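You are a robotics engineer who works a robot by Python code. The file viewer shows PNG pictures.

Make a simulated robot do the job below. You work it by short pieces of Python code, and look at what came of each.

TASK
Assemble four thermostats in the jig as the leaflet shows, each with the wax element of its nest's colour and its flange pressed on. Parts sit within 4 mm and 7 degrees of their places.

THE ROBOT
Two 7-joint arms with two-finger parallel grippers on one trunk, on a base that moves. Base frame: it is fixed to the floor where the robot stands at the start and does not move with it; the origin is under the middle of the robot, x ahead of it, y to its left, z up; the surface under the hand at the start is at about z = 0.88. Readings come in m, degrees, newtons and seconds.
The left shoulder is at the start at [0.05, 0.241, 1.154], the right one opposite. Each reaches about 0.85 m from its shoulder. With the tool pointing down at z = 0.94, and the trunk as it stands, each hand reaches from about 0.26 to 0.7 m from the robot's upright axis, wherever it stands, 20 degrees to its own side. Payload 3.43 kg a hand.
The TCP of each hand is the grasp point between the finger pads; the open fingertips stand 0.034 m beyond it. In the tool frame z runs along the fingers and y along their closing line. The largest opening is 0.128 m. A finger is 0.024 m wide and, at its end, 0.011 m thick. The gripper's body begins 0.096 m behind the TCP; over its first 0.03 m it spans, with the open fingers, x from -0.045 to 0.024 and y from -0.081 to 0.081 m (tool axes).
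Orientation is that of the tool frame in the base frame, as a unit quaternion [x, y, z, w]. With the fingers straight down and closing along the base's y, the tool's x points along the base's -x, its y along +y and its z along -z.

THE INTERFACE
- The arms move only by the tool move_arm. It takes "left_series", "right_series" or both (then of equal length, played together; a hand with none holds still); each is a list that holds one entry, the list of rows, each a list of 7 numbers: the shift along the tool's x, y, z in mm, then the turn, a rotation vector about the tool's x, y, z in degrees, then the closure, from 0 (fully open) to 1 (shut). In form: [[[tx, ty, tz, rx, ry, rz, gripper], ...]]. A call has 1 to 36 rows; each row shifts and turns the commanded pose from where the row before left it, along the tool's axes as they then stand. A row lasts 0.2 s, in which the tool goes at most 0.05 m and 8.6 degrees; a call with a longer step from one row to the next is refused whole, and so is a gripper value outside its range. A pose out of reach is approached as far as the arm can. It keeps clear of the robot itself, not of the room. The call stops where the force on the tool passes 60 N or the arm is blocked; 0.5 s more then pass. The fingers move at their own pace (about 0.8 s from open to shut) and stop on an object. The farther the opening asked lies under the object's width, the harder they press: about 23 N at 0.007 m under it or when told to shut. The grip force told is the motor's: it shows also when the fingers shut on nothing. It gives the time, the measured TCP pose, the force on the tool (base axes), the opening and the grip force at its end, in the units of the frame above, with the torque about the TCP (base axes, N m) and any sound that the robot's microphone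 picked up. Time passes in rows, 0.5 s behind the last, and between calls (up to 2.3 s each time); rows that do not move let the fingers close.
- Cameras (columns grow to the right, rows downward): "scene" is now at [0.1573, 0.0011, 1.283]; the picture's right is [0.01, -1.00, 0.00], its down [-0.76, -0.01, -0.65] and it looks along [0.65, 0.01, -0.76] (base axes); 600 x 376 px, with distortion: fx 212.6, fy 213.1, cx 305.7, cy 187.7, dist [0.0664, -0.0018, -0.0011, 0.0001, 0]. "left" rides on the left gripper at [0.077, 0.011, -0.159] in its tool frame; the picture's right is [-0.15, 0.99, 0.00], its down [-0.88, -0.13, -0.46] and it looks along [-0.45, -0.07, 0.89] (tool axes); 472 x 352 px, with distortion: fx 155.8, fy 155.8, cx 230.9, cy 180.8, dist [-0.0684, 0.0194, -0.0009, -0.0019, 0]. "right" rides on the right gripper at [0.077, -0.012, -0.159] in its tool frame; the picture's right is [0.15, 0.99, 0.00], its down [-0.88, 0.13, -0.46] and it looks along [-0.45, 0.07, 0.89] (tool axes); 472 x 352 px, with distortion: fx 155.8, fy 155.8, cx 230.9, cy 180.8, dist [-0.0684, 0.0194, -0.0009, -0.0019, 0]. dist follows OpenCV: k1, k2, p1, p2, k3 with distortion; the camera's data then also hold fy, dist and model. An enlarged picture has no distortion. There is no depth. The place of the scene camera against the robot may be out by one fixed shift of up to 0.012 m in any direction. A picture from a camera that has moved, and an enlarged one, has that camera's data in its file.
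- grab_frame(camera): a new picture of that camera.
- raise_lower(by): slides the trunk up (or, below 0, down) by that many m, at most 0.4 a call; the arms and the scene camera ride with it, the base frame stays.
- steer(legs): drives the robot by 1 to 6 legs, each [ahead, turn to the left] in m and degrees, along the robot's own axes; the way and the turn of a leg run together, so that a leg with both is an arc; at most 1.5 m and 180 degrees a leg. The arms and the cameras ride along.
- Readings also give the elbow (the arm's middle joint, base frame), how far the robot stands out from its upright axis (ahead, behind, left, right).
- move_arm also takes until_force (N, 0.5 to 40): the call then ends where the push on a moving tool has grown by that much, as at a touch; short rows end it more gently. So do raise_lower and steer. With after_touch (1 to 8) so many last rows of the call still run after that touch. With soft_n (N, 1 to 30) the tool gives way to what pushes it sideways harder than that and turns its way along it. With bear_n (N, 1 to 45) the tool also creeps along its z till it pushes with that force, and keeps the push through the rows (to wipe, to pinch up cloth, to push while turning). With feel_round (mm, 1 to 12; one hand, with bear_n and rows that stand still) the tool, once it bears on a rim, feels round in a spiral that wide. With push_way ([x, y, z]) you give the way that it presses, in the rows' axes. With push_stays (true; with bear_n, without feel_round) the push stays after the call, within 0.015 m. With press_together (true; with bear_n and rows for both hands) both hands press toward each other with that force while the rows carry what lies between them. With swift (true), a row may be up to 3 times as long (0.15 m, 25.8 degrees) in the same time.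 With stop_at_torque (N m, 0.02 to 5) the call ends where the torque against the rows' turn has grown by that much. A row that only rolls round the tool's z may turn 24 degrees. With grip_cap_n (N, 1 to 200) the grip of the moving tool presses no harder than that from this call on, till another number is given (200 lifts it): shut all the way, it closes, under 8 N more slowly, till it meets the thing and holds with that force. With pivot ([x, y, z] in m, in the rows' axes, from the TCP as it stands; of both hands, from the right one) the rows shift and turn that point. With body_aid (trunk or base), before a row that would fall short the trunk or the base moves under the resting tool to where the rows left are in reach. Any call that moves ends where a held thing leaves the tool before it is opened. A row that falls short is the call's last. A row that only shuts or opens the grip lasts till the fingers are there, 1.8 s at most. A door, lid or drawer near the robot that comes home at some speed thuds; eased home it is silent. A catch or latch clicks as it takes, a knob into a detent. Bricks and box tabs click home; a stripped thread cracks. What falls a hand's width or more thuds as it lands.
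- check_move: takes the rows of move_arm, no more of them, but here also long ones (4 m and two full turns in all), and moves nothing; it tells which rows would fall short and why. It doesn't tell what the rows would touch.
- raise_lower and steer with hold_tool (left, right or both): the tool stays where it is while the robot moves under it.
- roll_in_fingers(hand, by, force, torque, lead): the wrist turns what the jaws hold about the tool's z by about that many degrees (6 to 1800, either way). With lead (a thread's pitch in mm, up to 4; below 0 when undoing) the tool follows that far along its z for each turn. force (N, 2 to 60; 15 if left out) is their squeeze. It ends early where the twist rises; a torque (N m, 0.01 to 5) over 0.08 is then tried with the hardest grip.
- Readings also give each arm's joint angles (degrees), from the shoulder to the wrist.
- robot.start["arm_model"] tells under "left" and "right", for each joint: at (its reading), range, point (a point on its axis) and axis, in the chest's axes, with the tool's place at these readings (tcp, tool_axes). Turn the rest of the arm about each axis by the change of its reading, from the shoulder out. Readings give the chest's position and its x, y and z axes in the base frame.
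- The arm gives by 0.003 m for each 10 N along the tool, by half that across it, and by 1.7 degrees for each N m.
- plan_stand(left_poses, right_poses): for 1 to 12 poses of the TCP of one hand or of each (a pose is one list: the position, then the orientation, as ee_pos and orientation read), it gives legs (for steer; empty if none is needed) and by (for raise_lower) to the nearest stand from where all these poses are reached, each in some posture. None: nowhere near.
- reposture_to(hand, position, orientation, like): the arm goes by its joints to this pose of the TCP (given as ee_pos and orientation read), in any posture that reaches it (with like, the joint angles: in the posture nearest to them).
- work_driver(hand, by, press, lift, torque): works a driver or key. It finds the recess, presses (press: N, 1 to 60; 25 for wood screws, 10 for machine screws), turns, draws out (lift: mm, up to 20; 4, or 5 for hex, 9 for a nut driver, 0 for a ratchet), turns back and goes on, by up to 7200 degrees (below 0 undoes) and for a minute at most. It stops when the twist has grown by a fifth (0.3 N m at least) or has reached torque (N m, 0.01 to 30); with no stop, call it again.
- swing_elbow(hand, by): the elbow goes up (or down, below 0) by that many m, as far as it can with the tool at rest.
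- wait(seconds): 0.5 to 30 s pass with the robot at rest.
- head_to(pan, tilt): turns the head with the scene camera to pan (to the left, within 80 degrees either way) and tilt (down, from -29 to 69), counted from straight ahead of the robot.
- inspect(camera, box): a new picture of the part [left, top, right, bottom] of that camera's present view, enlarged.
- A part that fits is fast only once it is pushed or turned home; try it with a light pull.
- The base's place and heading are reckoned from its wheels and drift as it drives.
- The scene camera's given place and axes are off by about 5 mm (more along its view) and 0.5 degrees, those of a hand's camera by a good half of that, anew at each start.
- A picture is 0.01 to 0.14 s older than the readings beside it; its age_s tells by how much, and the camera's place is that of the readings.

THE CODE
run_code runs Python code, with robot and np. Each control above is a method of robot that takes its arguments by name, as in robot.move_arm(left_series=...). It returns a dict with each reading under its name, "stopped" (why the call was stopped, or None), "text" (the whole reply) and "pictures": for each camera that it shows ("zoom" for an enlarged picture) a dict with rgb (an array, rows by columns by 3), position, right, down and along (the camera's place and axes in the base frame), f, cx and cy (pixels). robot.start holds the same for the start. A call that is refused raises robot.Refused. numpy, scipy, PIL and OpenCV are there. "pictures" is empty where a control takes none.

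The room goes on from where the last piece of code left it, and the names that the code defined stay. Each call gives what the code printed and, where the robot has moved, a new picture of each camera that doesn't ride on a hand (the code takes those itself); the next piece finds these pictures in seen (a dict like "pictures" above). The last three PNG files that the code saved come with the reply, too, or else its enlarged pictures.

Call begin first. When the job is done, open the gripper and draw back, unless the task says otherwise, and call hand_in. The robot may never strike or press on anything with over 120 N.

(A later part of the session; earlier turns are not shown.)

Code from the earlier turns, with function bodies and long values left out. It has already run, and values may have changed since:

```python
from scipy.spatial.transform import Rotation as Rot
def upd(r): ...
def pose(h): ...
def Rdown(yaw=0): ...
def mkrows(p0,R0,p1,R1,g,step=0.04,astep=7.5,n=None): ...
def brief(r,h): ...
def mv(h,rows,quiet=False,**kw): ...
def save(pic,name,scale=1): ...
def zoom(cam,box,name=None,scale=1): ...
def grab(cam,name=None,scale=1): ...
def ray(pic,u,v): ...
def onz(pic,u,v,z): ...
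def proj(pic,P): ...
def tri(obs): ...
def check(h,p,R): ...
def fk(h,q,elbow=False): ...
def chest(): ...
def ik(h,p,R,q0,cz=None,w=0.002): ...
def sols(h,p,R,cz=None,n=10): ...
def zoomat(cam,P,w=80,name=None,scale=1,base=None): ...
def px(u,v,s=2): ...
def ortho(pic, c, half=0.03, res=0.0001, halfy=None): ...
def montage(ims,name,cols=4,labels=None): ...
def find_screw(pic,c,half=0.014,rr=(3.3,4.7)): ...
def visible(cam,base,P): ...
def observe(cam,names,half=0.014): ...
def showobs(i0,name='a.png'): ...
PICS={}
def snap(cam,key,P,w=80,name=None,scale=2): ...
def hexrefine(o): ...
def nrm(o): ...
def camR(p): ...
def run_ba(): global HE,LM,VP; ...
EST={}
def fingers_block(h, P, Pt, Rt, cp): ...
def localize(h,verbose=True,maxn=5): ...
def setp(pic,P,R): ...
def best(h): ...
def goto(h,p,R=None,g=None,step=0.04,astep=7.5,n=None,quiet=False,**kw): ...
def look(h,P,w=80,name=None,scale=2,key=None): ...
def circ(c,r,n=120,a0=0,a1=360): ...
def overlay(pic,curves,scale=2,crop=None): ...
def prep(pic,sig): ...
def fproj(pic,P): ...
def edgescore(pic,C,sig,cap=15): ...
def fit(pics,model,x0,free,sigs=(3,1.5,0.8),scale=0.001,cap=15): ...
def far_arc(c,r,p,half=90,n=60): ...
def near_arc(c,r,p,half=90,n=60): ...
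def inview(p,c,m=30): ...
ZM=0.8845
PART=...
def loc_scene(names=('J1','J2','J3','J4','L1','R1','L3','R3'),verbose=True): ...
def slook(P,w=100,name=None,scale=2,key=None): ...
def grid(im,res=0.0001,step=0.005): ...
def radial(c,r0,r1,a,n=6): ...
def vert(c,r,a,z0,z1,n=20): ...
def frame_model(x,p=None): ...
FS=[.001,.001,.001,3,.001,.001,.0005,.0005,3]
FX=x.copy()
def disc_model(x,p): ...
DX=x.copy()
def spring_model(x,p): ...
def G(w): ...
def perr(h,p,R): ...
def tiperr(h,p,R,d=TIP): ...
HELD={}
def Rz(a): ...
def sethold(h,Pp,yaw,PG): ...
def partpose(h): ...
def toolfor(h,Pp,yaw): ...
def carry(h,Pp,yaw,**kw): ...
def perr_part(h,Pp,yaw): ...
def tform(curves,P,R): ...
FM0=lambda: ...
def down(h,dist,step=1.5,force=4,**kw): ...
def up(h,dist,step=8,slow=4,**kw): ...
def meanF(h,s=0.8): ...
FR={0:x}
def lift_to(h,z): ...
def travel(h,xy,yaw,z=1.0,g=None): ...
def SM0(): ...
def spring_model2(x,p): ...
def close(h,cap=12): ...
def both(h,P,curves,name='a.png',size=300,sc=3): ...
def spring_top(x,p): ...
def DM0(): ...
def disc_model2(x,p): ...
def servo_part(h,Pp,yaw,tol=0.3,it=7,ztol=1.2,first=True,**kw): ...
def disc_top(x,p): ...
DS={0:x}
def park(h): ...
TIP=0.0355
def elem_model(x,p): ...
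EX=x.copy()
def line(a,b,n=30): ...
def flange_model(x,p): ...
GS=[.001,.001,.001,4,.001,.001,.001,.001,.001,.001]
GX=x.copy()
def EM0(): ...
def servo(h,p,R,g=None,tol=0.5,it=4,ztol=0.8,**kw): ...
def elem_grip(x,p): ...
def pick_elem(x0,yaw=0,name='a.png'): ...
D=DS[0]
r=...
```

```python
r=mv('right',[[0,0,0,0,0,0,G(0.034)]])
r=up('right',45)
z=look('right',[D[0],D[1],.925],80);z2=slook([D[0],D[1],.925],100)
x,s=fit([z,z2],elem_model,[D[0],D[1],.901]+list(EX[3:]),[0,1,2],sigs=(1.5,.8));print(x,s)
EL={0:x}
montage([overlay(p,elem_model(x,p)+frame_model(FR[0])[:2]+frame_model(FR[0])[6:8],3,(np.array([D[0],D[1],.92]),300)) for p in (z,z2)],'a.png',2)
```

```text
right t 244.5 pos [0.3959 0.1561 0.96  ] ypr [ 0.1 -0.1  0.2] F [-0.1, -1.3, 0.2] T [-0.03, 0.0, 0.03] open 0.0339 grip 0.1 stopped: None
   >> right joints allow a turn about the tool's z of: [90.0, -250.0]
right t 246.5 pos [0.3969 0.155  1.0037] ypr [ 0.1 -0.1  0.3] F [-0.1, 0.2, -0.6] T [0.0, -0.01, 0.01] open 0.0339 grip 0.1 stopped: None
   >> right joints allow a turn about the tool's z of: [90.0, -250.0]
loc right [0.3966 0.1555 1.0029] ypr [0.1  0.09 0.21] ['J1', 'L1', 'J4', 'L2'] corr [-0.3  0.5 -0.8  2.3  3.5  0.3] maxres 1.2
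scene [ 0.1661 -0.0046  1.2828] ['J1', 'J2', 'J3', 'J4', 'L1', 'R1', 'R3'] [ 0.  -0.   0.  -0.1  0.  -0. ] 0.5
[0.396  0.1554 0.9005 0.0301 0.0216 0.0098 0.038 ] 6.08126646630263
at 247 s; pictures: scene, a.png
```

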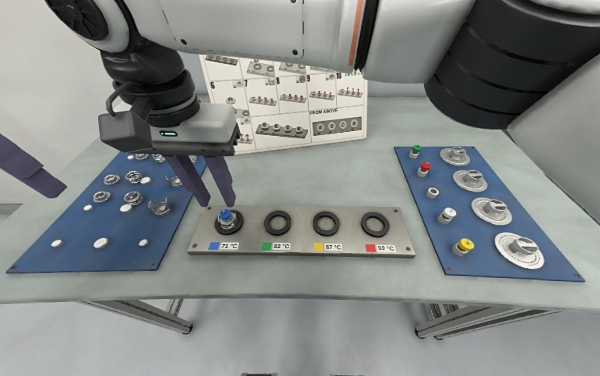

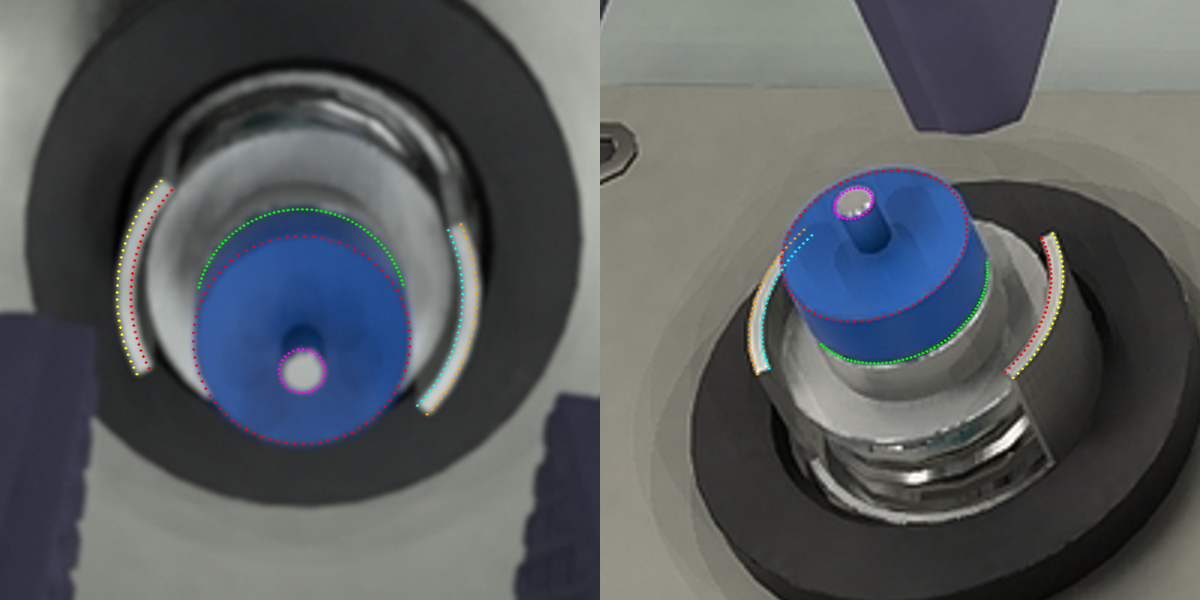

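```python
def GM0(): return flange_model([0,0,0,0]+list(GX[4:]),None)
def flange_grip(x,p):
    cx,cy,z0,yaw,hp,rp,ht,rt,ri,bw=x
    return [near_arc([cx,cy,z0+hp],rp,p,55),far_arc([cx,cy,z0+hp],rp,p,22)]+flange_model(x,p)[2:]
def pick_flange(x0,name='a.png'):
    h='right';c=x0[:2];yaw=x0[3]
    travel(h,c,yaw,1.0,G(0.043))
    servo(h,[c[0],c[1],0.96],Rdown(yaw),tol=1.2,it=1,ztol=3)
    r=servo(h,[c[0],c[1],x0[2]+0.0072+TIP],Rdown(yaw),tol=0.5,ztol=0.8,until_force=3)
    if r['stopped']: return False
    z=look(h,[c[0],c[1],0.9],80);i0=overlay(z,flange_model(x0,z),2,([c[0],c[1],.895],320))
    close(h,15);PG=best(h)
    z=look(h,[c[0],c[1],0.9],80)
    x,s=fit([z],flange_grip,x0,[0,1,3],sigs=(2,1),scale=GS);print(x,s,x0)
    sethold(h,x[:3],x[3],PG);print(HELD[h][0])
    i1=overlay(z,tform(GM0(),*partpose(h)),2,(partpose(h)[0]+[0,0,.01],320))
    up(h,70,step=8,slow=10,until_force=8)
    z=look(h,best(h)[0]+[0,0,-0.03],80)
    i2=overlay(z,tform(GM0(),*partpose(h)),2,(partpose(h)[0]+[0,0,.01],320))
    montage([i0,i1,i2],name,3);return True
pick_flange(GX)
```

```text
servo errs [[-0.9, 0.2, -1.8]] rot [ 0.2  -0.19  0.02]
  servo errs [[-0.3, -1.0, -0.8], [-0.4, -0.2, -0.9], [0.6, 0.1, 0.1], [0.7, 0.1, 0.1], [0.7, 0.0, 0.1]] rot [ 0.23 -0.12  0.11]
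right t 255.9 pos [ 0.3559 -0.3998  0.9265] ypr [ 0.1  0.1 -0.2] F [-0.3, 0.1, 0.1] T [-0.01, 0.01, 0.01] open 0.0286 grip 14.5 stopped: None
   >> right joints allow a turn about the tool's z of: [130.0, -200.0]
loc right [ 0.3557 -0.3994  0.9272] ypr [ 0.1   0.1  -0.23] ['R2', 'R1', 'J3'] corr [-0.2  0.4  0.7 -0.  -0.3  0.3] maxres 0.3
[ 0.3564 -0.3997  0.8845 -0.8493  0.0036  0.0349  0.0242  0.0145  0.0133
  0.0033] 6.333024600630257 [ 0.3564 -0.3995  0.8845  0.2127  0.0036  0.0349  0.0242  0.0145  0.0133
  0.0033]
[-0.0007 -0.0001  0.0427]
right t 259.8 pos [ 0.355  -0.3994  0.9981] ypr [ 0.1  0.1 -0.2] F [-0.6, 0.9, -0.4] T [-0.01, -0.01, 0.01] open 0.0286 grip 14.1 stopped: None
   >> right joints allow a turn about the tool's z of: [130.0, -200.0]
loc right [ 0.3552 -0.3995  0.9978] ypr [ 0.15  0.04 -0.15] ['R2', 'R1', 'J3', 'J4'] corr [ 0.2 -0.1 -0.3 -1.3 -1.3 -0.5] maxres 0.5
at 260 s; pictures: scene, a.png
```

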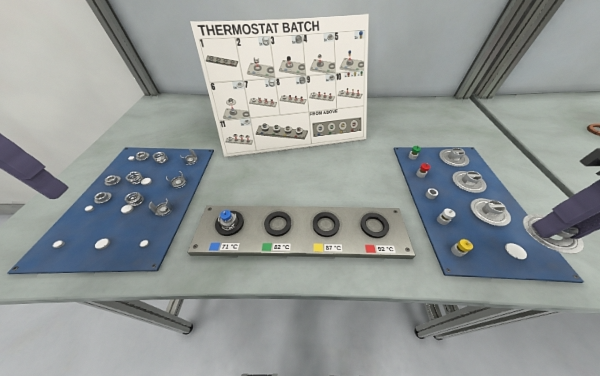

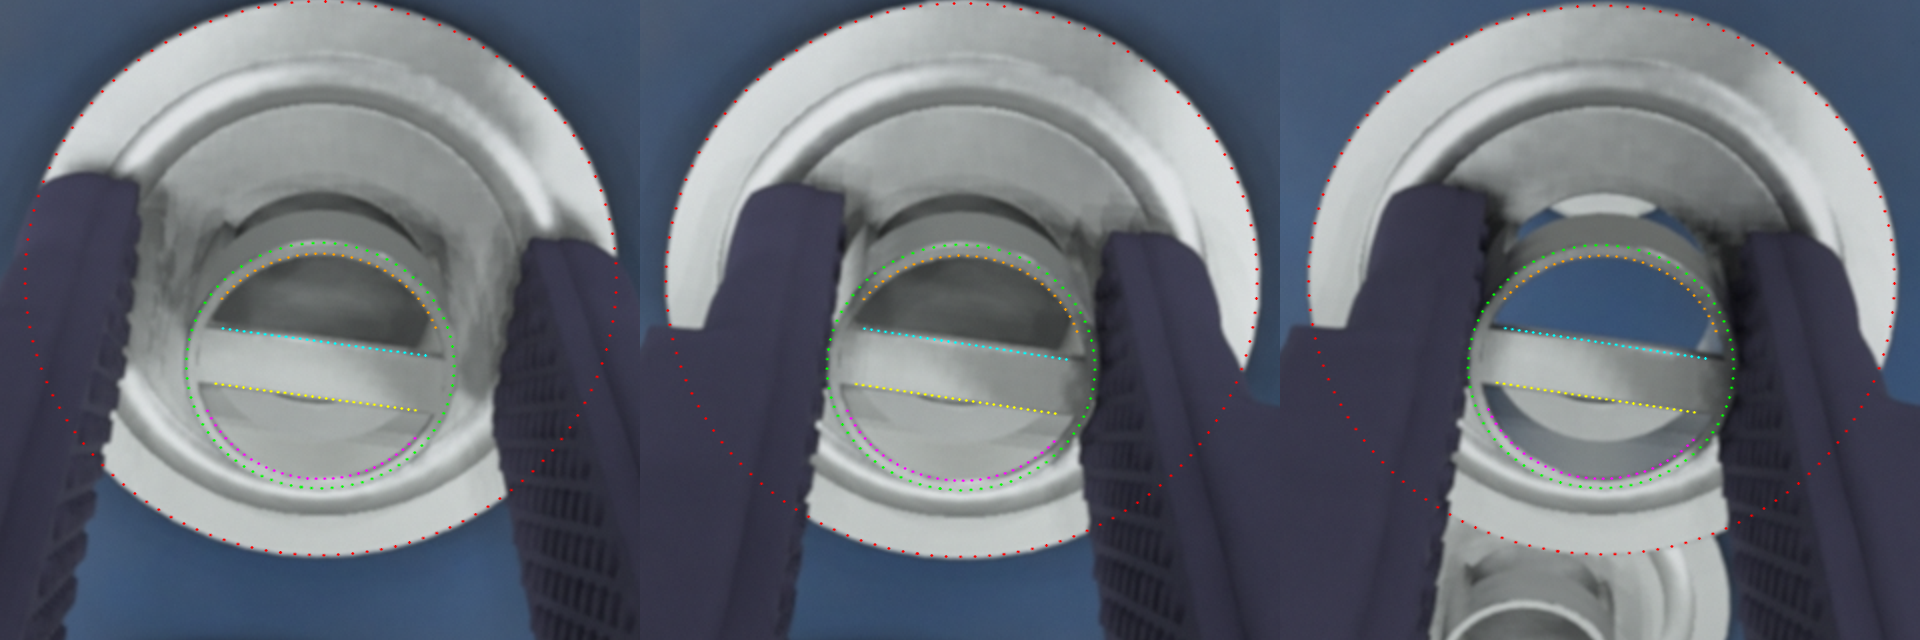

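```python
HELD['right']=(HELD['right'][0],HELD['right'][1]*Rz(0.8))
F=FR[0]
carry('right',[0.40,-0.1,0.965],0,quiet=True)
carry('right',[F[0],F[1],0.96],0)
r=servo_part('right',[F[0],F[1],0.943],0,tol=0.8,until_force=3)
if not r['stopped']: r=servo_part('right',[F[0],F[1],0.9220],0,tol=0.35,until_force=3)
both('right',[F[0],F[1],.93],tform(GM0(),*partpose('right'))+elem_model(EL[0],EST['right']['base'])[:1],size=330,sc=2);
```

```text
right t 263.7 pos [0.395  0.1534 1.004 ] ypr [ 0.2  0.2 -0.2] F [-0.9, 0.2, -0.8] T [0.0, 0.01, 0.04] open 0.0286 grip 14.2 stopped: None
   >> right joints allow a turn about the tool's z of: [90.0, -250.0]
  part errs [[-1.1, 0.7, 1.5], [-0.7, -0.4, 0.3], [-0.3, -0.6, 0.1]] rot [-0.12 -0.03  0.01]
  part errs [[0.7, 0.0, -0.8], [0.0, -0.2, -0.9]] rot [-0.04 -0.06  0.04]
scene [ 0.1662 -0.0047  1.2807] ['J1', 'J3', 'J4', 'L1', 'R1', 'R3'] [-0.1 -0.1  0.1 -0.2 -0.  -0.1] 0.5
at 268 s; pictures: scene, a.png
```

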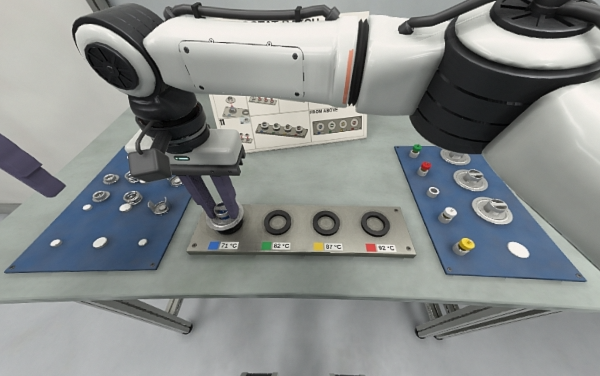

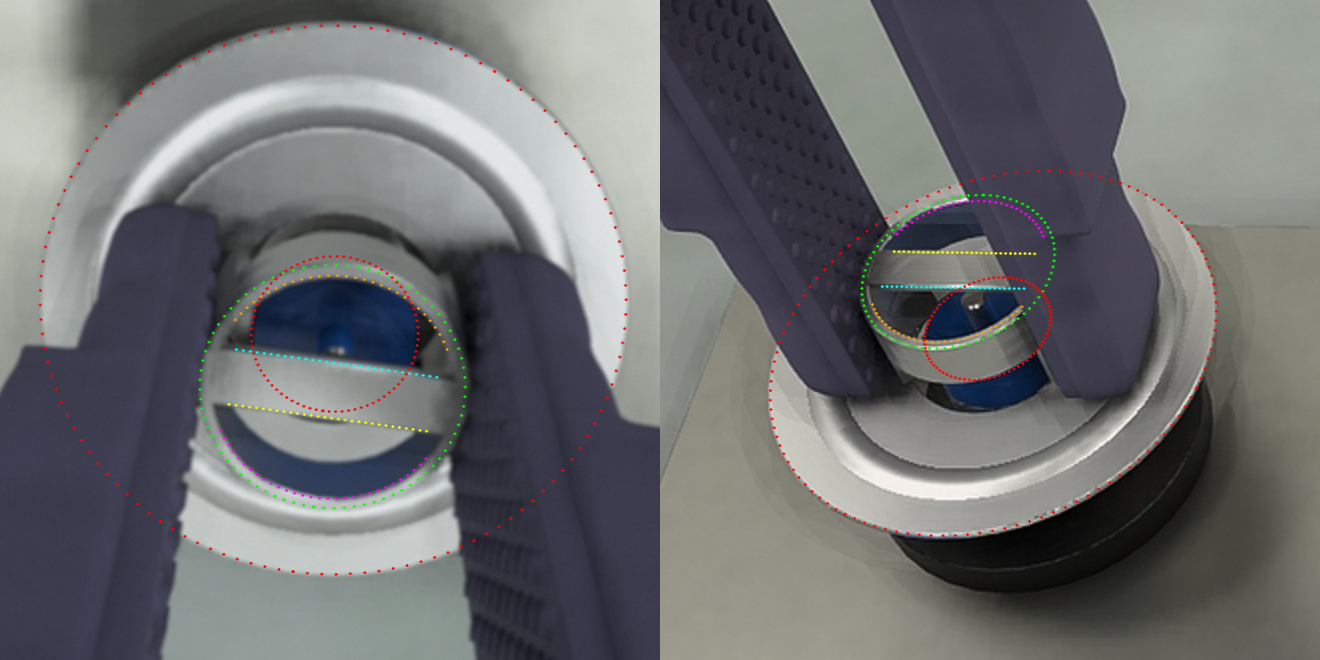

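```python
r=down('right',10,step=1.0,force=3)
meanF('right');localize('right');print(partpose('right')[0])
both('right',[F[0],F[1],.925],tform(GM0(),*partpose('right'))+elem_model(EL[0],EST['right']['base'])[:1],size=330,sc=2);
```

```text
right t 269.8 pos [0.3941 0.1554 0.9593] ypr [ 0.1  0.1 -0.2] F [0.4, -0.4, 0.9] T [0.0, -0.01, -0.01] open 0.0286 grip 13.7 stopped: stopped in row 8 (right hand): the force on the tool changed by as much as was asked; the commanded pose now lies on the row's line, as far along as the tool got
   >> right joints allow a turn about the tool's z of: [90.0, -250.0] | heard: snap | stopped in row 8 (right hand): the force on the tool changed by as much as was asked; the commanded pose now lies on the row's line, as far along as the tool got
['right_force: [-0.6, -0.7, -0.6]', 'right_mean force: [0.06, -0.03, 0.33]']
loc right [0.3953 0.155  0.9592] ypr [ 0.1   0.09 -0.17] ['J1', 'L1', 'L2'] corr [ 1.1 -0.4 -0.1 -1.  -2.4  0.3] maxres 0.7
[0.3959 0.1548 0.9166]
scene [ 0.1662 -0.0047  1.2807] ['J1', 'J3', 'J4', 'L1', 'R1', 'R3'] [-0.  -0.1  0.  -0.3  0.  -0.1] 0.6
at 271 s; pictures: scene, a.png
```

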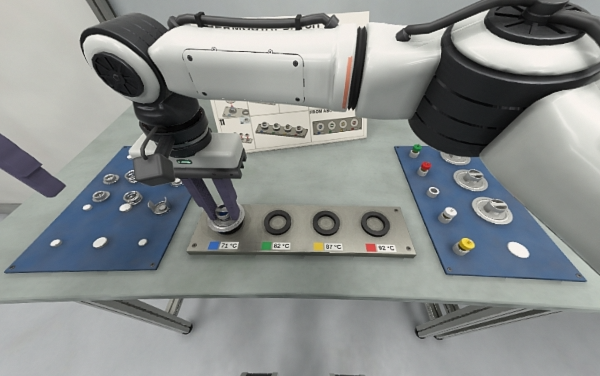

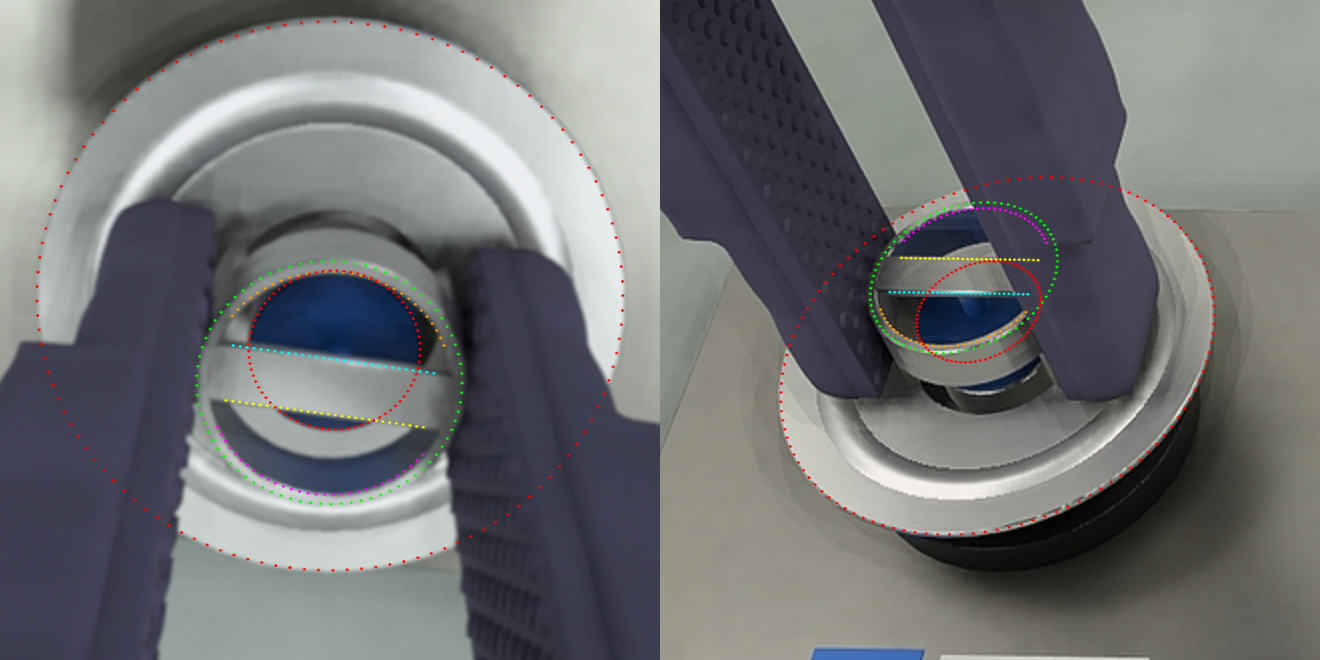

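```python
r=down('right',7,step=0.7,force=15)
meanF('right');localize('right');print(partpose('right')[0])
z=look('right',[F[0],F[1],.925],80);z2=slook([F[0],F[1],.925],100)
x,s=fit([z,z2],flange_grip,[F[0],F[1],.9166,0]+list(GX[4:]),[0,1,2,3],sigs=(1.5,.8),scale=GS);print(x,s)
montage([overlay(p,flange_model(x,p),2,(np.array([F[0],F[1],.925]),330)) for p in (z,z2)],'a.png',2)
```

```text
right t 272.8 pos [0.3954 0.1545 0.9593] ypr [ 0.  -0.3 -0.3] F [-0.5, -0.7, 11.4] T [0.01, 0.01, 0.0] open 0.0287 grip 13.8 stopped: None
   >> right joints allow a turn about the tool's z of: [90.0, -250.0]
['right_force: [0.2, -0.5, 11.4]', 'right_mean force: [-0.37, -0.8, 11.31]']
loc right [0.3951 0.155  0.9587] ypr [-0.03 -0.19 -0.35] ['J1', 'L1', 'L2'] corr [-0.3  0.5 -0.6  0.   2.6  0.6] maxres 0.4
[0.396  0.1547 0.916 ]
scene [ 0.1655 -0.0051  1.2809] ['J1', 'J3', 'J4', 'L1', 'R1', 'R3'] [ 0.1 -0.   0.  -0.3  0.  -0. ] 0.5
[ 0.3958  0.1549  0.9169 -0.1667  0.0036  0.0349  0.0242  0.0145  0.0133
  0.0033] 11.359873385176162
at 274 s; pictures: scene, a.png
```

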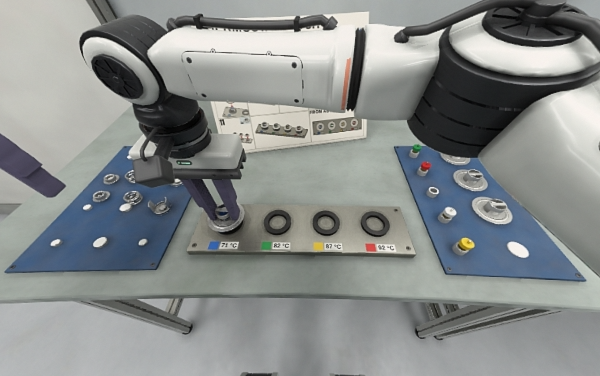

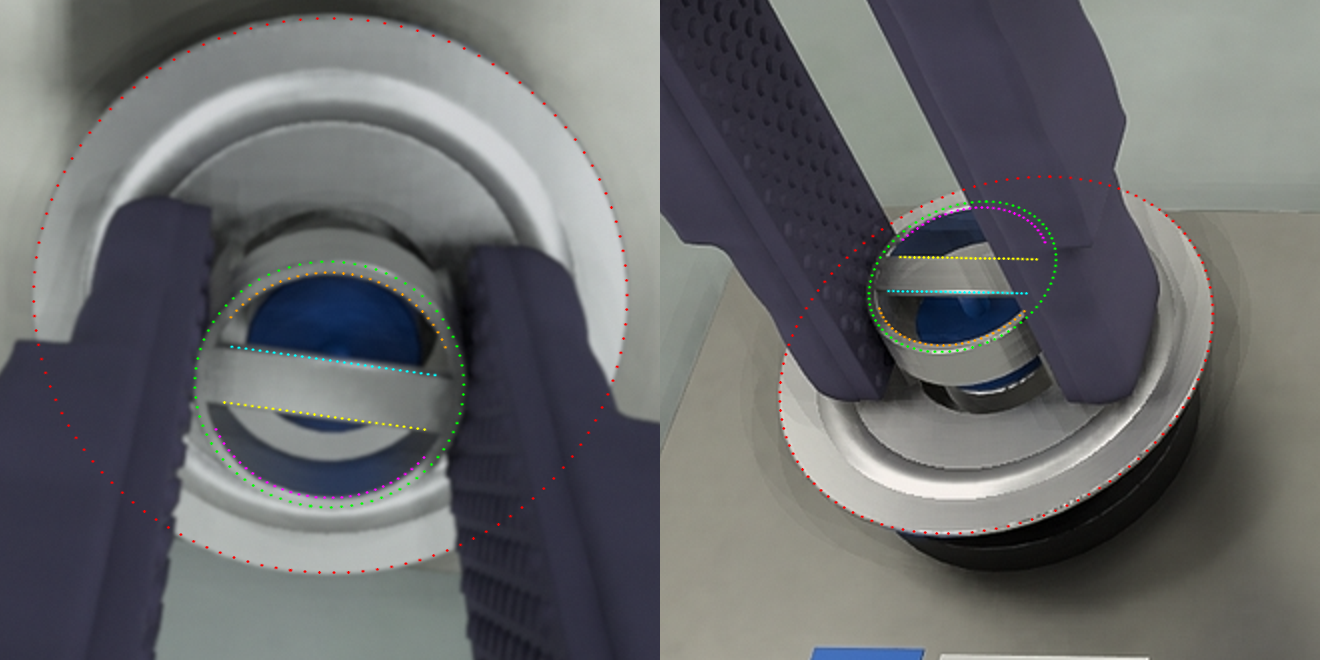

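```python
zA=z2;zAh=z
r=mv('right',[[0,0,-1,0,0,0,1]]*4+[[0,0,0,0,0,0,1]]*2);localize('right');print(partpose('right')[0])
r=mv('right',[[0,0,-0.8,0,0,0,1]]*4,until_force=4);meanF('right');localize('right');print(partpose('right')[0])
z=look('right',[F[0],F[1],.925],80);z2=slook([F[0],F[1],.925],100)
c0=np.array([F[0],F[1],.925])
montage([overlay(p,[circ([EL[0][0],EL[0][1],EL[0][2]+EX[3]],EX[5],40)],4,(c0,330)) for p in (zAh,zA,z,z2)],'a.png',2)
```

```text
right t 274.9 pos [0.3955 0.1545 0.9593] ypr [ 0.  -0.2 -0.3] F [0.3, -0.8, 4.3] T [0.05, -0.01, -0.01] open 0.0286 grip 13.8 stopped: None
   >> right joints allow a turn about the tool's z of: [90.0, -250.0]
loc right [0.3952 0.1551 0.9587] ypr [-0.01 -0.12 -0.39] ['J1', 'L1', 'L2'] corr [-0.3  0.6 -0.6  0.9  1.9  0.2] maxres 0.3
[0.396  0.1547 0.916 ]
right t 276.0 pos [0.3961 0.1551 0.9578] ypr [ 0.1 -0.1 -0.6] F [0.2, 0.4, -1.2] T [0.0, -0.03, 0.0] open 0.0286 grip 14.4 stopped: None
   >> right joints allow a turn about the tool's z of: [90.0, -250.0]
['right_force: [-0.1, 0.2, -1.0]', 'right_mean force: [-0.04, 0.08, -0.56]']
loc right [0.3953 0.1552 0.9593] ypr [ 0.04 -0.04 -0.45] ['J1', 'L1', 'L2'] corr [-0.8  0.   1.2 -2.2  1.4  1.3] maxres 1.2
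[0.396  0.1548 0.9167]
scene [ 0.1662 -0.0047  1.2807] ['J1', 'J3', 'J4', 'L1', 'R1', 'R3'] [ 0.  -0.1  0.  -0.2 -0.  -0.1] 0.6
at 277 s; pictures: scene, a.png
```

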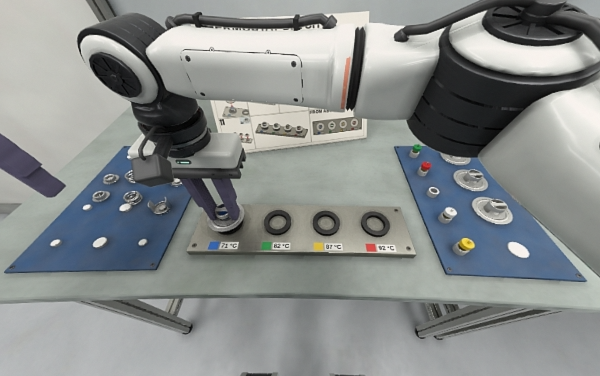

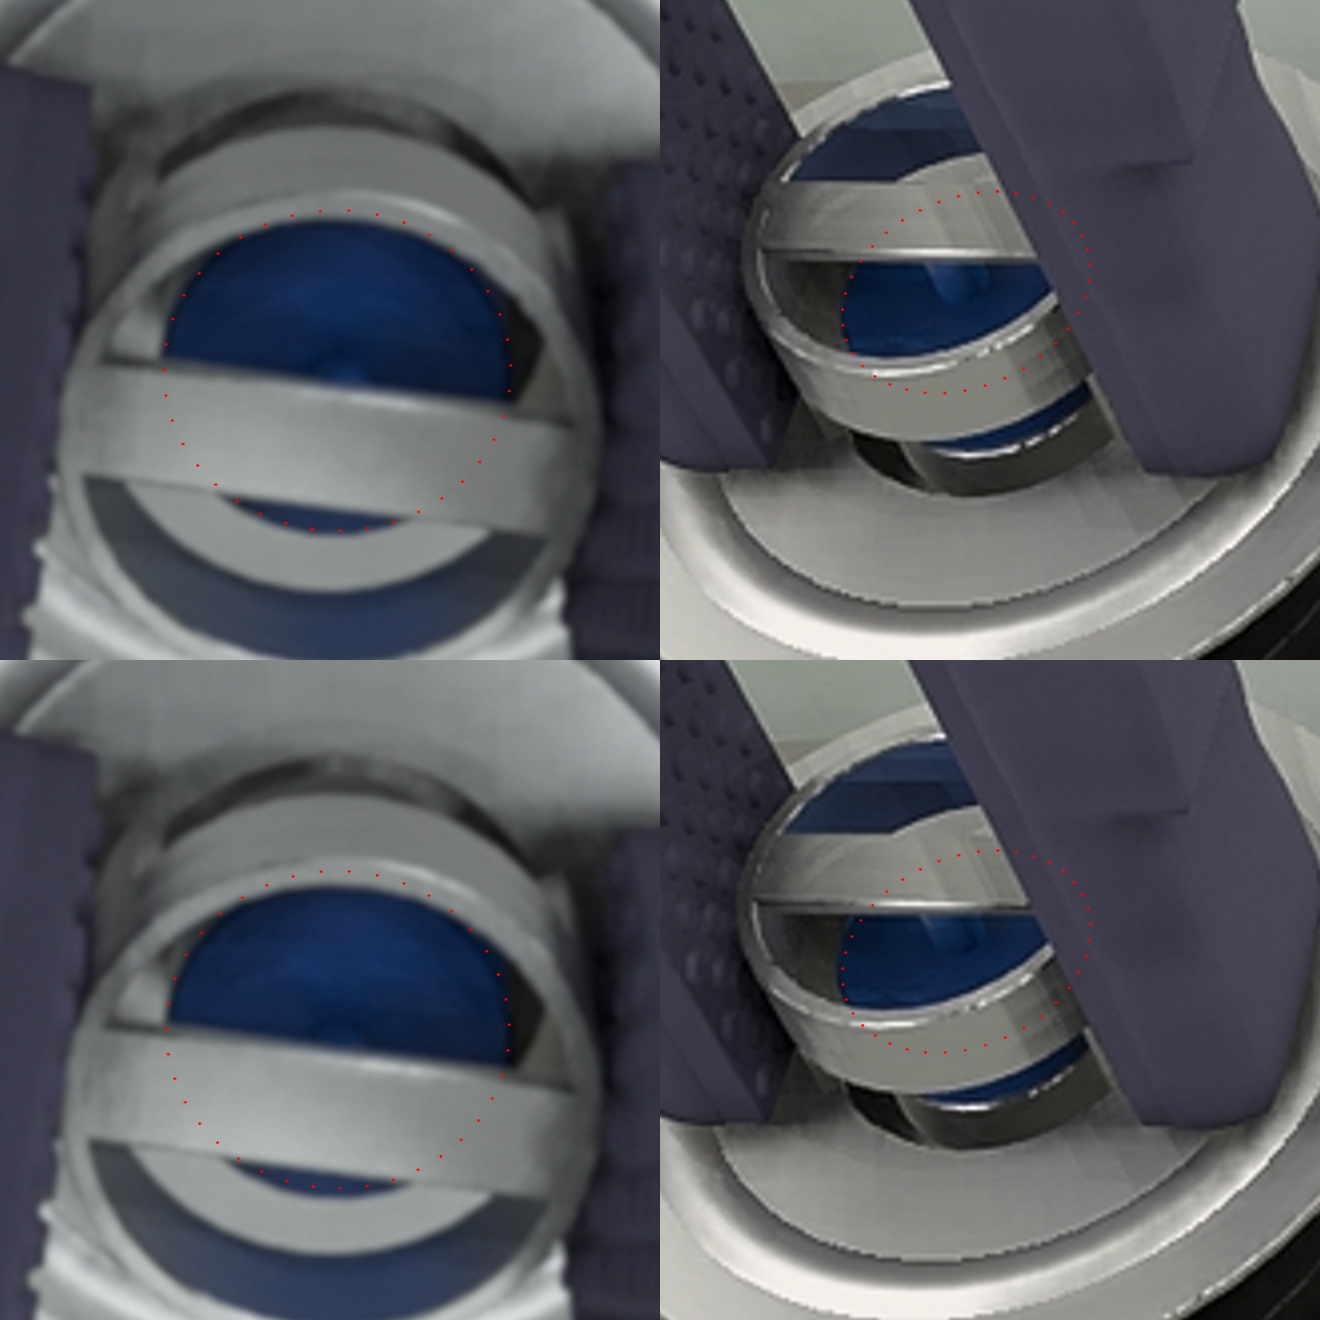

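```python
r=mv('right',[[0,0,-1,0,0,0,1]]*2,until_force=4);meanF('right');localize('right');print(partpose('right')[0])
z=look('right',[F[0],F[1],.925],80);z2=slook([F[0],F[1],.925],100)
montage([overlay(p,[circ([EL[0][0],EL[0][1],EL[0][2]+EX[3]],EX[5],40)],4,(c0,330)) for p in (z,z2)],'a.png',2)
r=down('right',6,step=0.8,force=4);localize('right');print(partpose('right')[0])
```

```text
right t 277.5 pos [0.3956 0.1559 0.9622] ypr [ 0.1 -0.1 -0.5] F [0.1, 0.2, -1.0] T [0.01, -0.01, 0.0] open 0.0286 grip 13.9 stopped: None
   >> right joints allow a turn about the tool's z of: [90.0, -250.0]
['right_force: [0.2, -0.1, -0.4]', 'right_mean force: [0.21, 0.2, -0.53]']
loc right [0.3953 0.1553 0.9616] ypr [ 0.04 -0.04 -0.54] ['J1', 'L1', 'L2'] corr [-0.4 -0.5 -0.4 -0.7  1.3  1.2] maxres 1.0
[0.3961 0.1549 0.919 ]
scene [ 0.1663 -0.0047  1.2807] ['J1', 'J3', 'J4', 'L1', 'R1', 'R3'] [ 0.  -0.1  0.  -0.2 -0.  -0.1] 0.5
right t 280.4 pos [0.3957 0.1555 0.9573] ypr [ 0.1 -0.1 -0.5] F [0.0, 0.6, 0.0] T [0.0, 0.03, 0.04] open 0.0286 grip 14.3 stopped: stopped in row 8 (right hand): the force on the tool changed by as much as was asked; the commanded pose now lies on the row's line, as far along as the tool got
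   >> right joints allow a turn about the tool's z of: [90.0, -250.0] | stopped in row 8 (right hand): the force on the tool changed by as much as was asked; the commanded pose now lies on the row's line, as far along as the tool got
loc right [0.3953 0.1553 0.958 ] ypr [ 0.04 -0.09 -0.4 ] ['J1', 'L1', 'L2'] corr [-0.4 -0.2  0.7 -0.9  0.4  1.3] maxres 0.7
[0.3961 0.1549 0.9154]
at 280 s; pictures: scene, a.png
```

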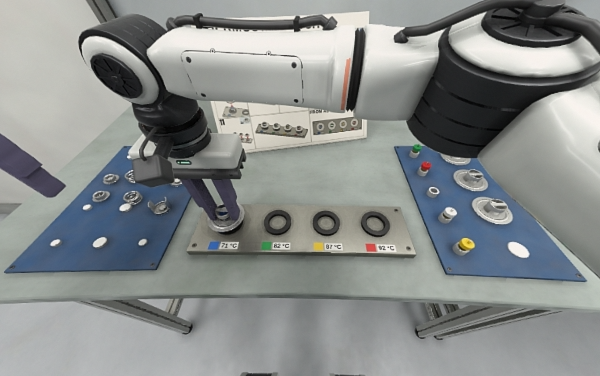

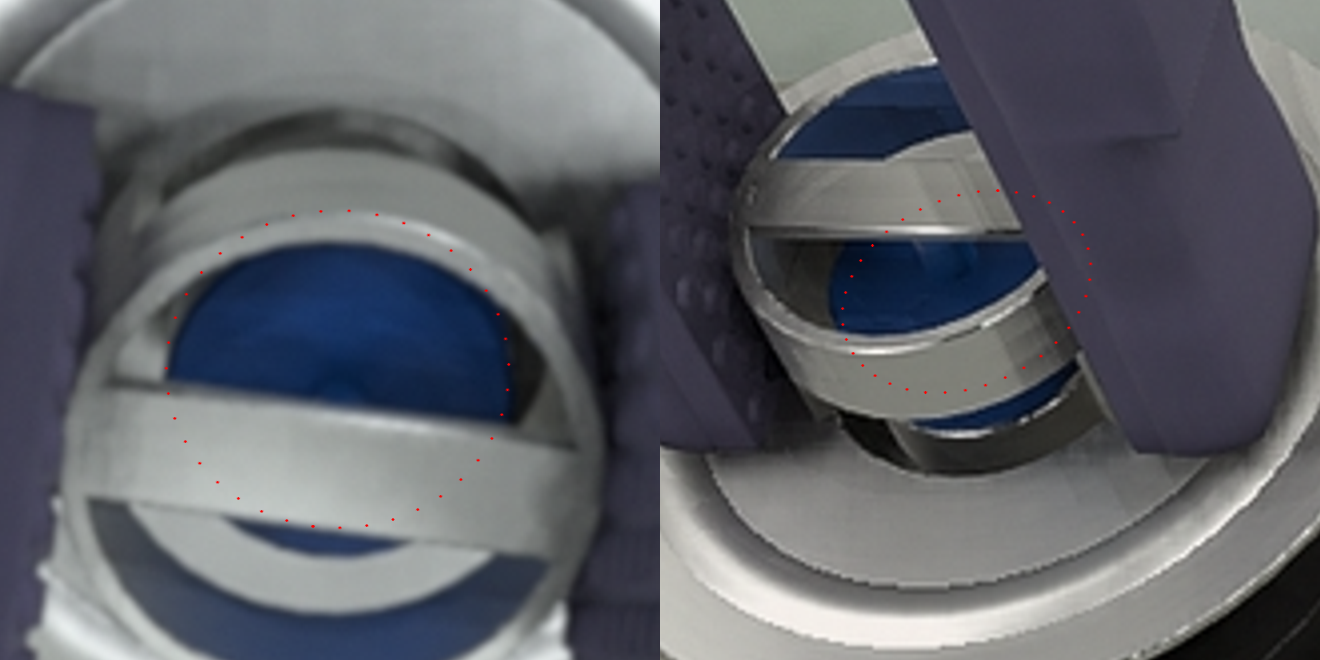

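```python
r=mv('right',[[0,0,0,0,0,0,G(0.042)]])
r=up('right',55)
z=look('right',[F[0],F[1],.925],80)
goto('right',[0.39,-0.1,1.03],Rdown(0),quiet=True);park('right')
z2=slook([F[0],F[1],.925],100)
x,s=fit([z,z2],flange_model,[F[0],F[1],.9166,0]+list(GX[4:]),[0,1,2,3],sigs=(1.5,.8),scale=GS);print(x,s)
FL={0:x}
montage([overlay(p,flange_model(x,p),2,(np.array([F[0],F[1],.925]),330)) for p in (z,z2)],'a.png',2)
```

```text
right t 281.2 pos [0.3957 0.1555 0.9573] ypr [ 0.1 -0.1 -0.5] F [-0.8, 0.7, 0.2] T [0.0, 0.01, -0.02] open 0.0417 grip 0.1 stopped: None
   >> right joints allow a turn about the tool's z of: [90.0, -250.0]
right t 283.4 pos [0.3957 0.1565 1.0146] ypr [ 0.1 -0.1 -0.5] F [-0.1, -0.4, 0.1] T [0.0, -0.01, -0.02] open 0.0417 grip 0.1 stopped: None
   >> right joints allow a turn about the tool's z of: [90.0, -250.0]
loc right [0.3956 0.1553 1.0131] ypr [ 0.03 -0.11 -0.36] ['J1', 'L1', 'L2', 'J4', 'J3'] corr [-0.1 -1.2 -1.5 -1.7  0.1  1.4] maxres 1.6
scene [ 0.166  -0.005   1.2815] ['J1', 'J2', 'J3', 'J4', 'L1', 'R1', 'L3', 'R3'] [-0.2 -0.5 -0.   0.2 -0.2  0.3] 0.5
[ 0.3957  0.155   0.917  -0.2205  0.0036  0.0349  0.0242  0.0145  0.0133
  0.0033] 15.357387570915327
at 287 s; pictures: scene, a.png
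```

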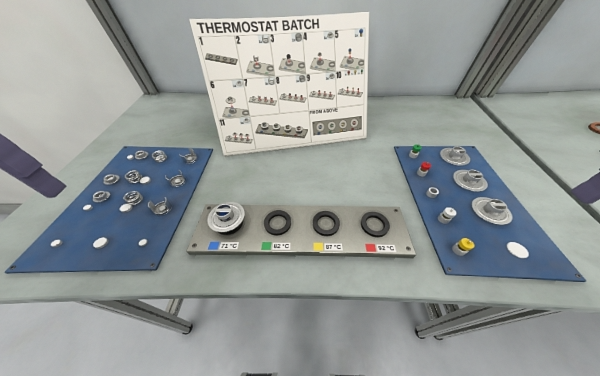

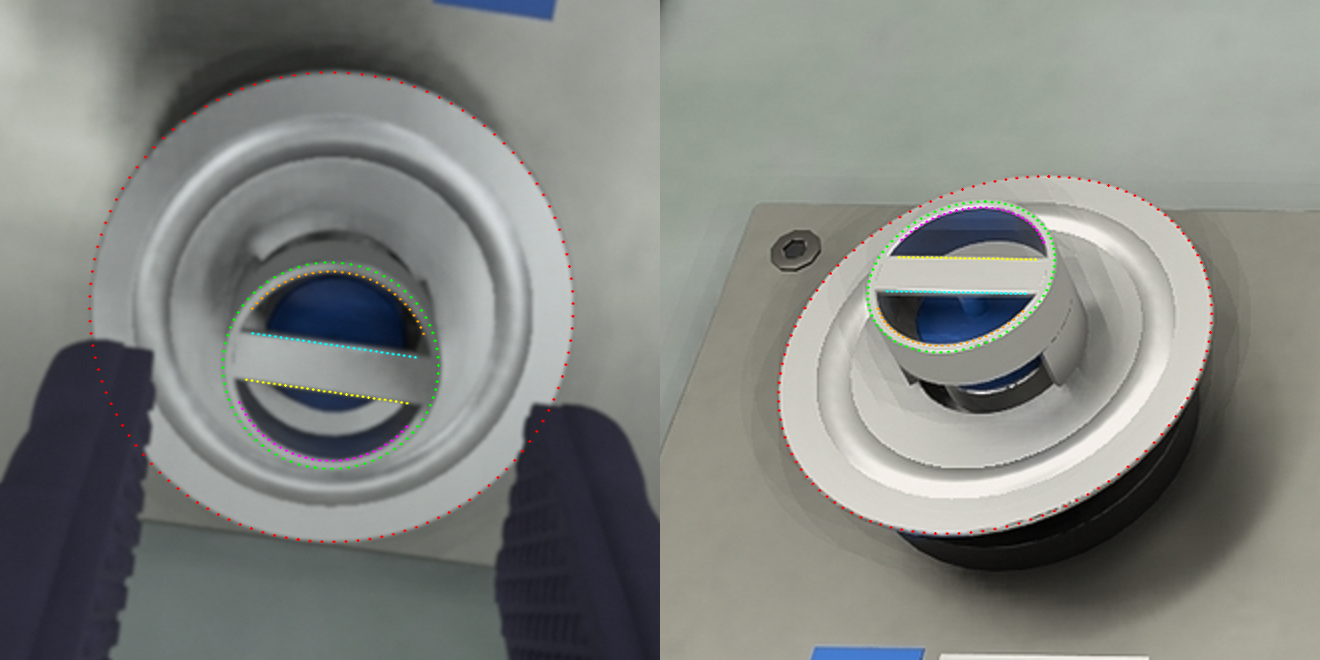

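```python
KS=['f2','f3','f4','s2','s3','s4','d2','d3','d4']
for k in KS: PICS[k]=[]
for k in KS: slook(PART[k],key=k)
zl=zoom('scene',[170,5,390,160]);zl=setp(zl,EST['scene']['cP'],EST['scene']['cR']);save(zl,'b.png',2)
for p,yaw in [([0.48,0.36,0.985],0),([0.56,0.39,0.985],0),([0.52,0.36,0.985],-90)]:
    goto('left',p,Rdown(yaw),g=0.0,quiet=True)
    P,R=localize('left')
    for k in KS:
        if not fingers_block('left',PART[k],P,R,EST['left']['cP']): look('left',PART[k],80,key=k)
    if p[0]==0.56:
        bl=EST['left']['base'];save(bl,'c.png',2)
ims=[];lab=[]
for k in ['f2','f3','f4']:
    for p in (PICS[k]+[None]*4)[:4]:
        ims.append(grid(ortho(p,[PART[k][0]+.002,PART[k][1]+.0015,0.9095],0.025,0.000167)[0],0.000167) if p else np.zeros((10,10,3),np.uint8));lab.append(k)
montage(ims,'a.png',4,lab)
```

```text
loc left [0.48   0.3607 0.9838] ypr [ 0.11  0.1  -0.02] ['J2', 'L1', 'J1'] corr [-0.6 -0.3 -1.5  0.4 -0.3  0.1] maxres 1.1
loc left [0.5597 0.3879 0.985 ] ypr [ 0.16  0.27 -0.12] ['J2'] corr [ 0.3  0.2  1.4  2.2  0.8 -0.8] maxres 0.2
loc left [0.5207 0.3608 0.9844] ypr [-90.77   0.23   0.73] ['L4', 'L2'] corr [-0.1  1.  -0.5  0.  -0.3  2.1] maxres 1.2
at 293 s; pictures: scene, b.png, c.png, a.png
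```

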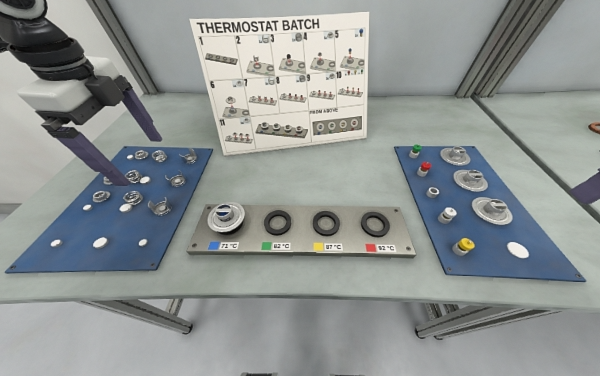

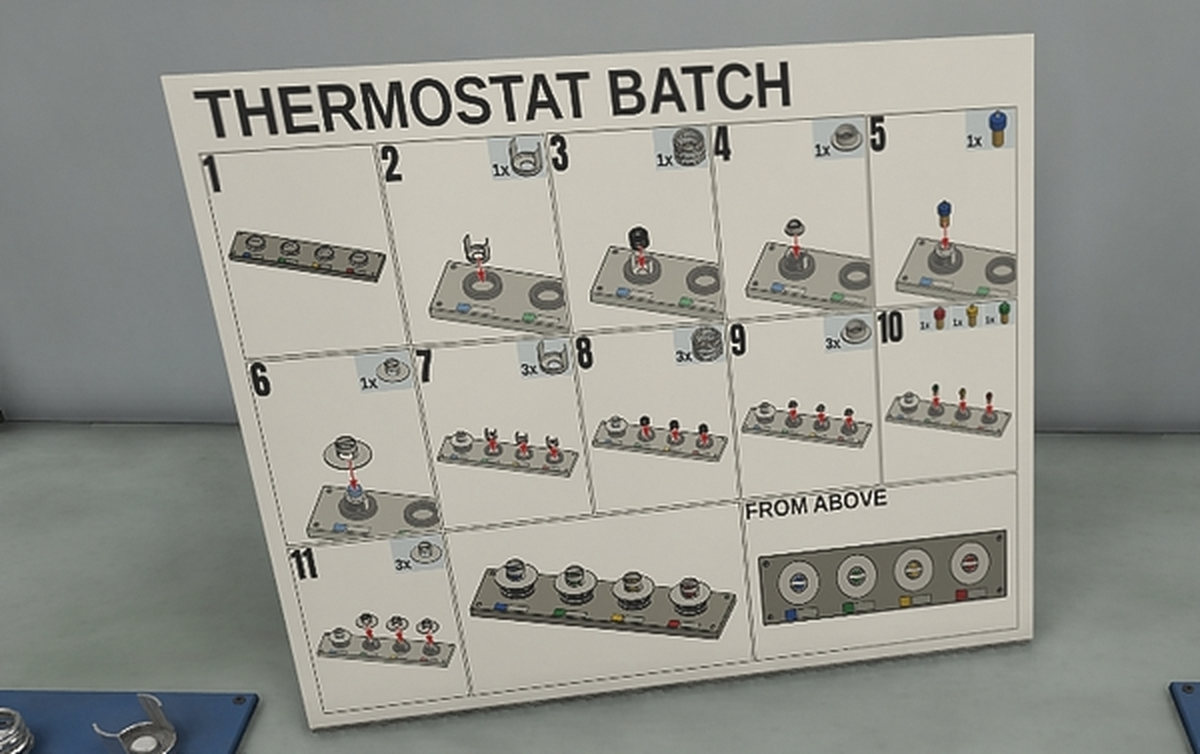

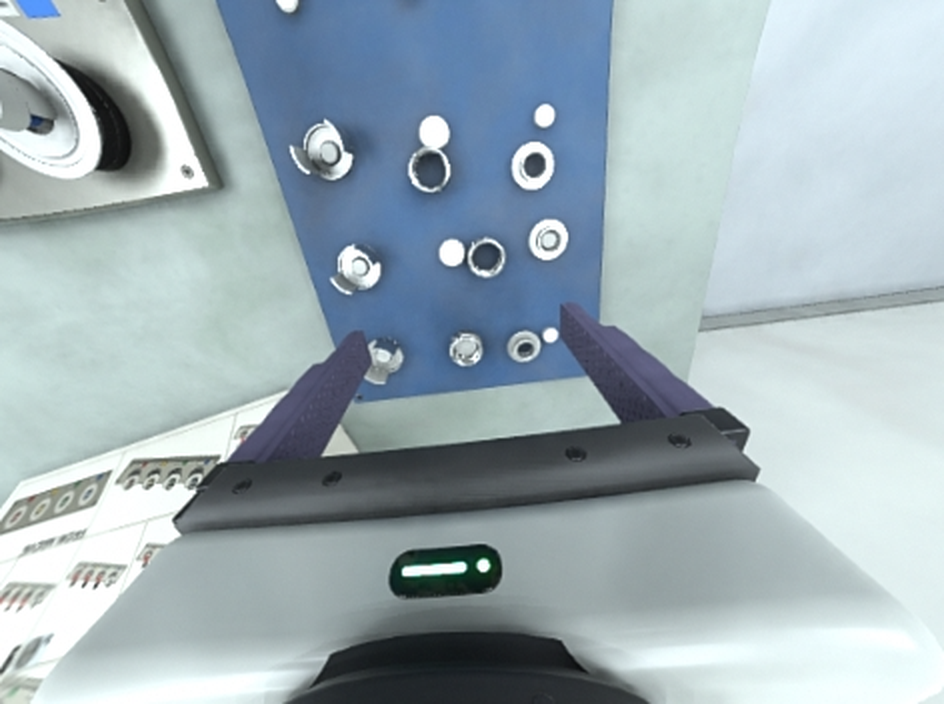

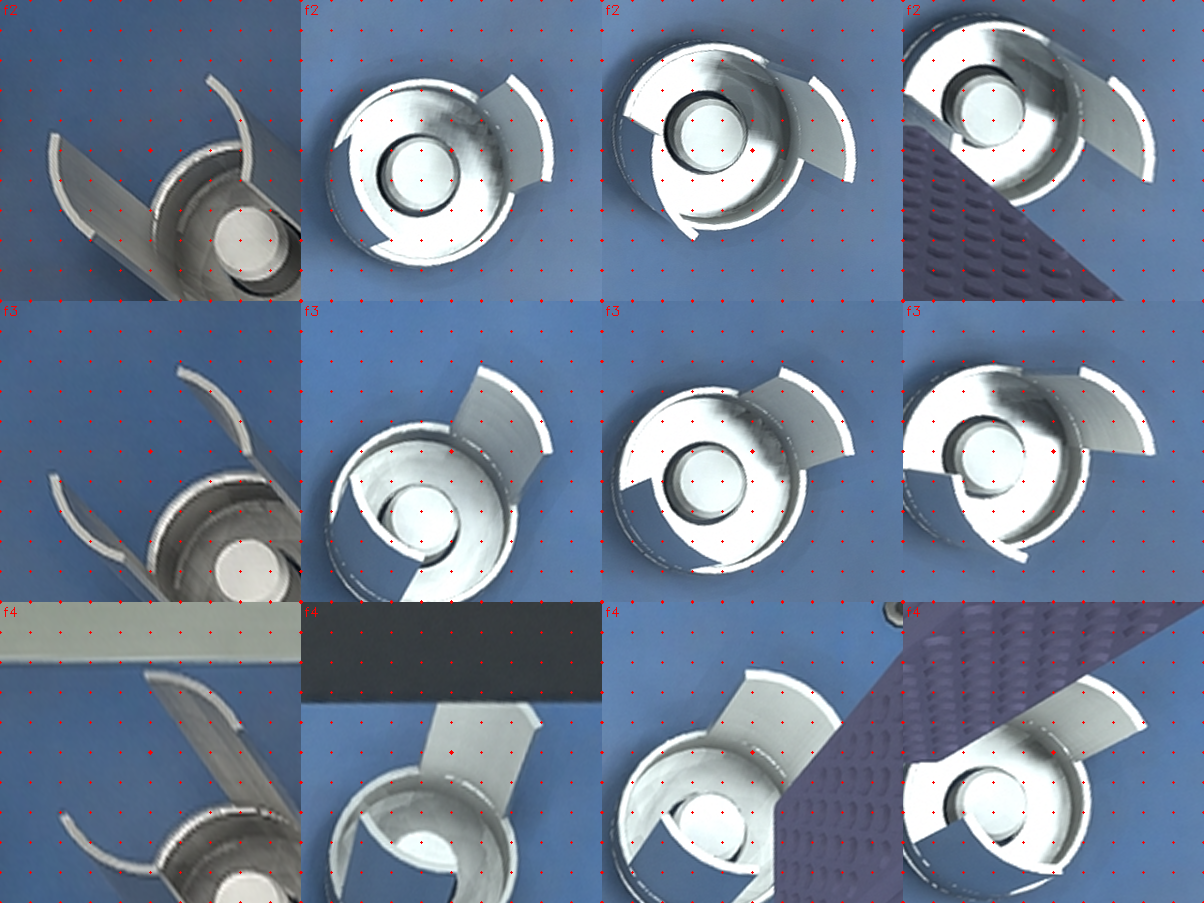

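```python
FP={};SPp={};DP={}
for k,yaw in [('f2',16),('f3',32),('f4',60)]:
    x,s=fit(PICS[k],frame_model,[PART[k][0]+.002,PART[k][1]+.0015,ZM,yaw]+list(FX[4:]),[0,1,3],sigs=(3,1.5,.8),scale=FS);FP[k]=x;print(k,x[:4],s/len(PICS[k]))
def search(pics,model,x0,half=0.004,step=0.001,sig=2.5):
    bs=None
    for dx in np.arange(-half,half+1e-9,step):
        for dy in np.arange(-half,half+1e-9,step):
            x=np.array(x0,float);x[0]+=dx;x[1]+=dy
            s=sum(edgescore(p,C,sig) for p in pics for C in model(x,p))
            if bs is None or s>bs[0]: bs=(s,x)
    return bs[1]
ims=[]
for k in ['s2','s3','s4']:
    x=search(PICS[k],spring_model2,[PART[k][0]+.002,PART[k][1]+.001,ZM,.0167,.0136,.0114])
    x,s=fit(PICS[k],spring_model2,x,[0,1],sigs=(2,1));SPp[k]=x;print(k,x[:3],s/len(PICS[k]))
    ims+=[overlay(p,spring_model2(x,p),2,([x[0],x[1],.893],130)) for p in (PICS[k]*2)[:4]]
for k in ['d2','d3','d4']:
    x=search(PICS[k],disc_top,[PART[k][0]+.002,PART[k][1]+.001,ZM]+list(DX[3:]))
    x,s=fit(PICS[k],disc_top,x,[0,1],sigs=(2,1));DP[k]=x;print(k,x[:3],s/len(PICS[k]))
    ims+=[overlay(p,disc_top(x,p),2,([x[0],x[1],.89],130)) for p in (PICS[k]*2)[:4]]
montage(ims,'a.png',4)
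BL=onz(zl,*px(310,728),0.881);BR=onz(zl,*px(1033,638),0.881);e=(BR-BL)/np.linalg.norm(BR-BL)
o,d=ray(zl,*px(161,76));TL=o+d*((BL-o)@e)/(d@e)
o,d=ray(zl,*px(1033,34));TR=o+d*((BR-o)@e)/(d@e)
print(BL,BR,TL,TR)
```

```text
f2 [ 0.4357  0.3104  0.8845 20.1837] 14.942552180200767
f3 [ 0.5158  0.3105  0.8845 39.8398] 16.653975458276747
f4 [ 0.5957  0.3105  0.8845 60.2334] 12.539176149885561
s2 [0.4582 0.3791 0.8845] 3.902164325336488
s3 [0.5216 0.4111 0.8845] 3.8844810739879296
s4 [0.596  0.3854 0.8845] 3.110149706747667
d2 [0.4645 0.451  0.8845] 5.795681831789631
d3 [0.5157 0.4605 0.8845] 5.5592635487860695
d4 [0.6041 0.4371 0.8845] 5.842988247599194
[0.6188 0.2299 0.881 ] [ 0.7077 -0.183   0.881 ] [0.7683 0.2622 1.1419] [ 0.8566 -0.151   1.1419]
at 293 s; pictures: a.png
```

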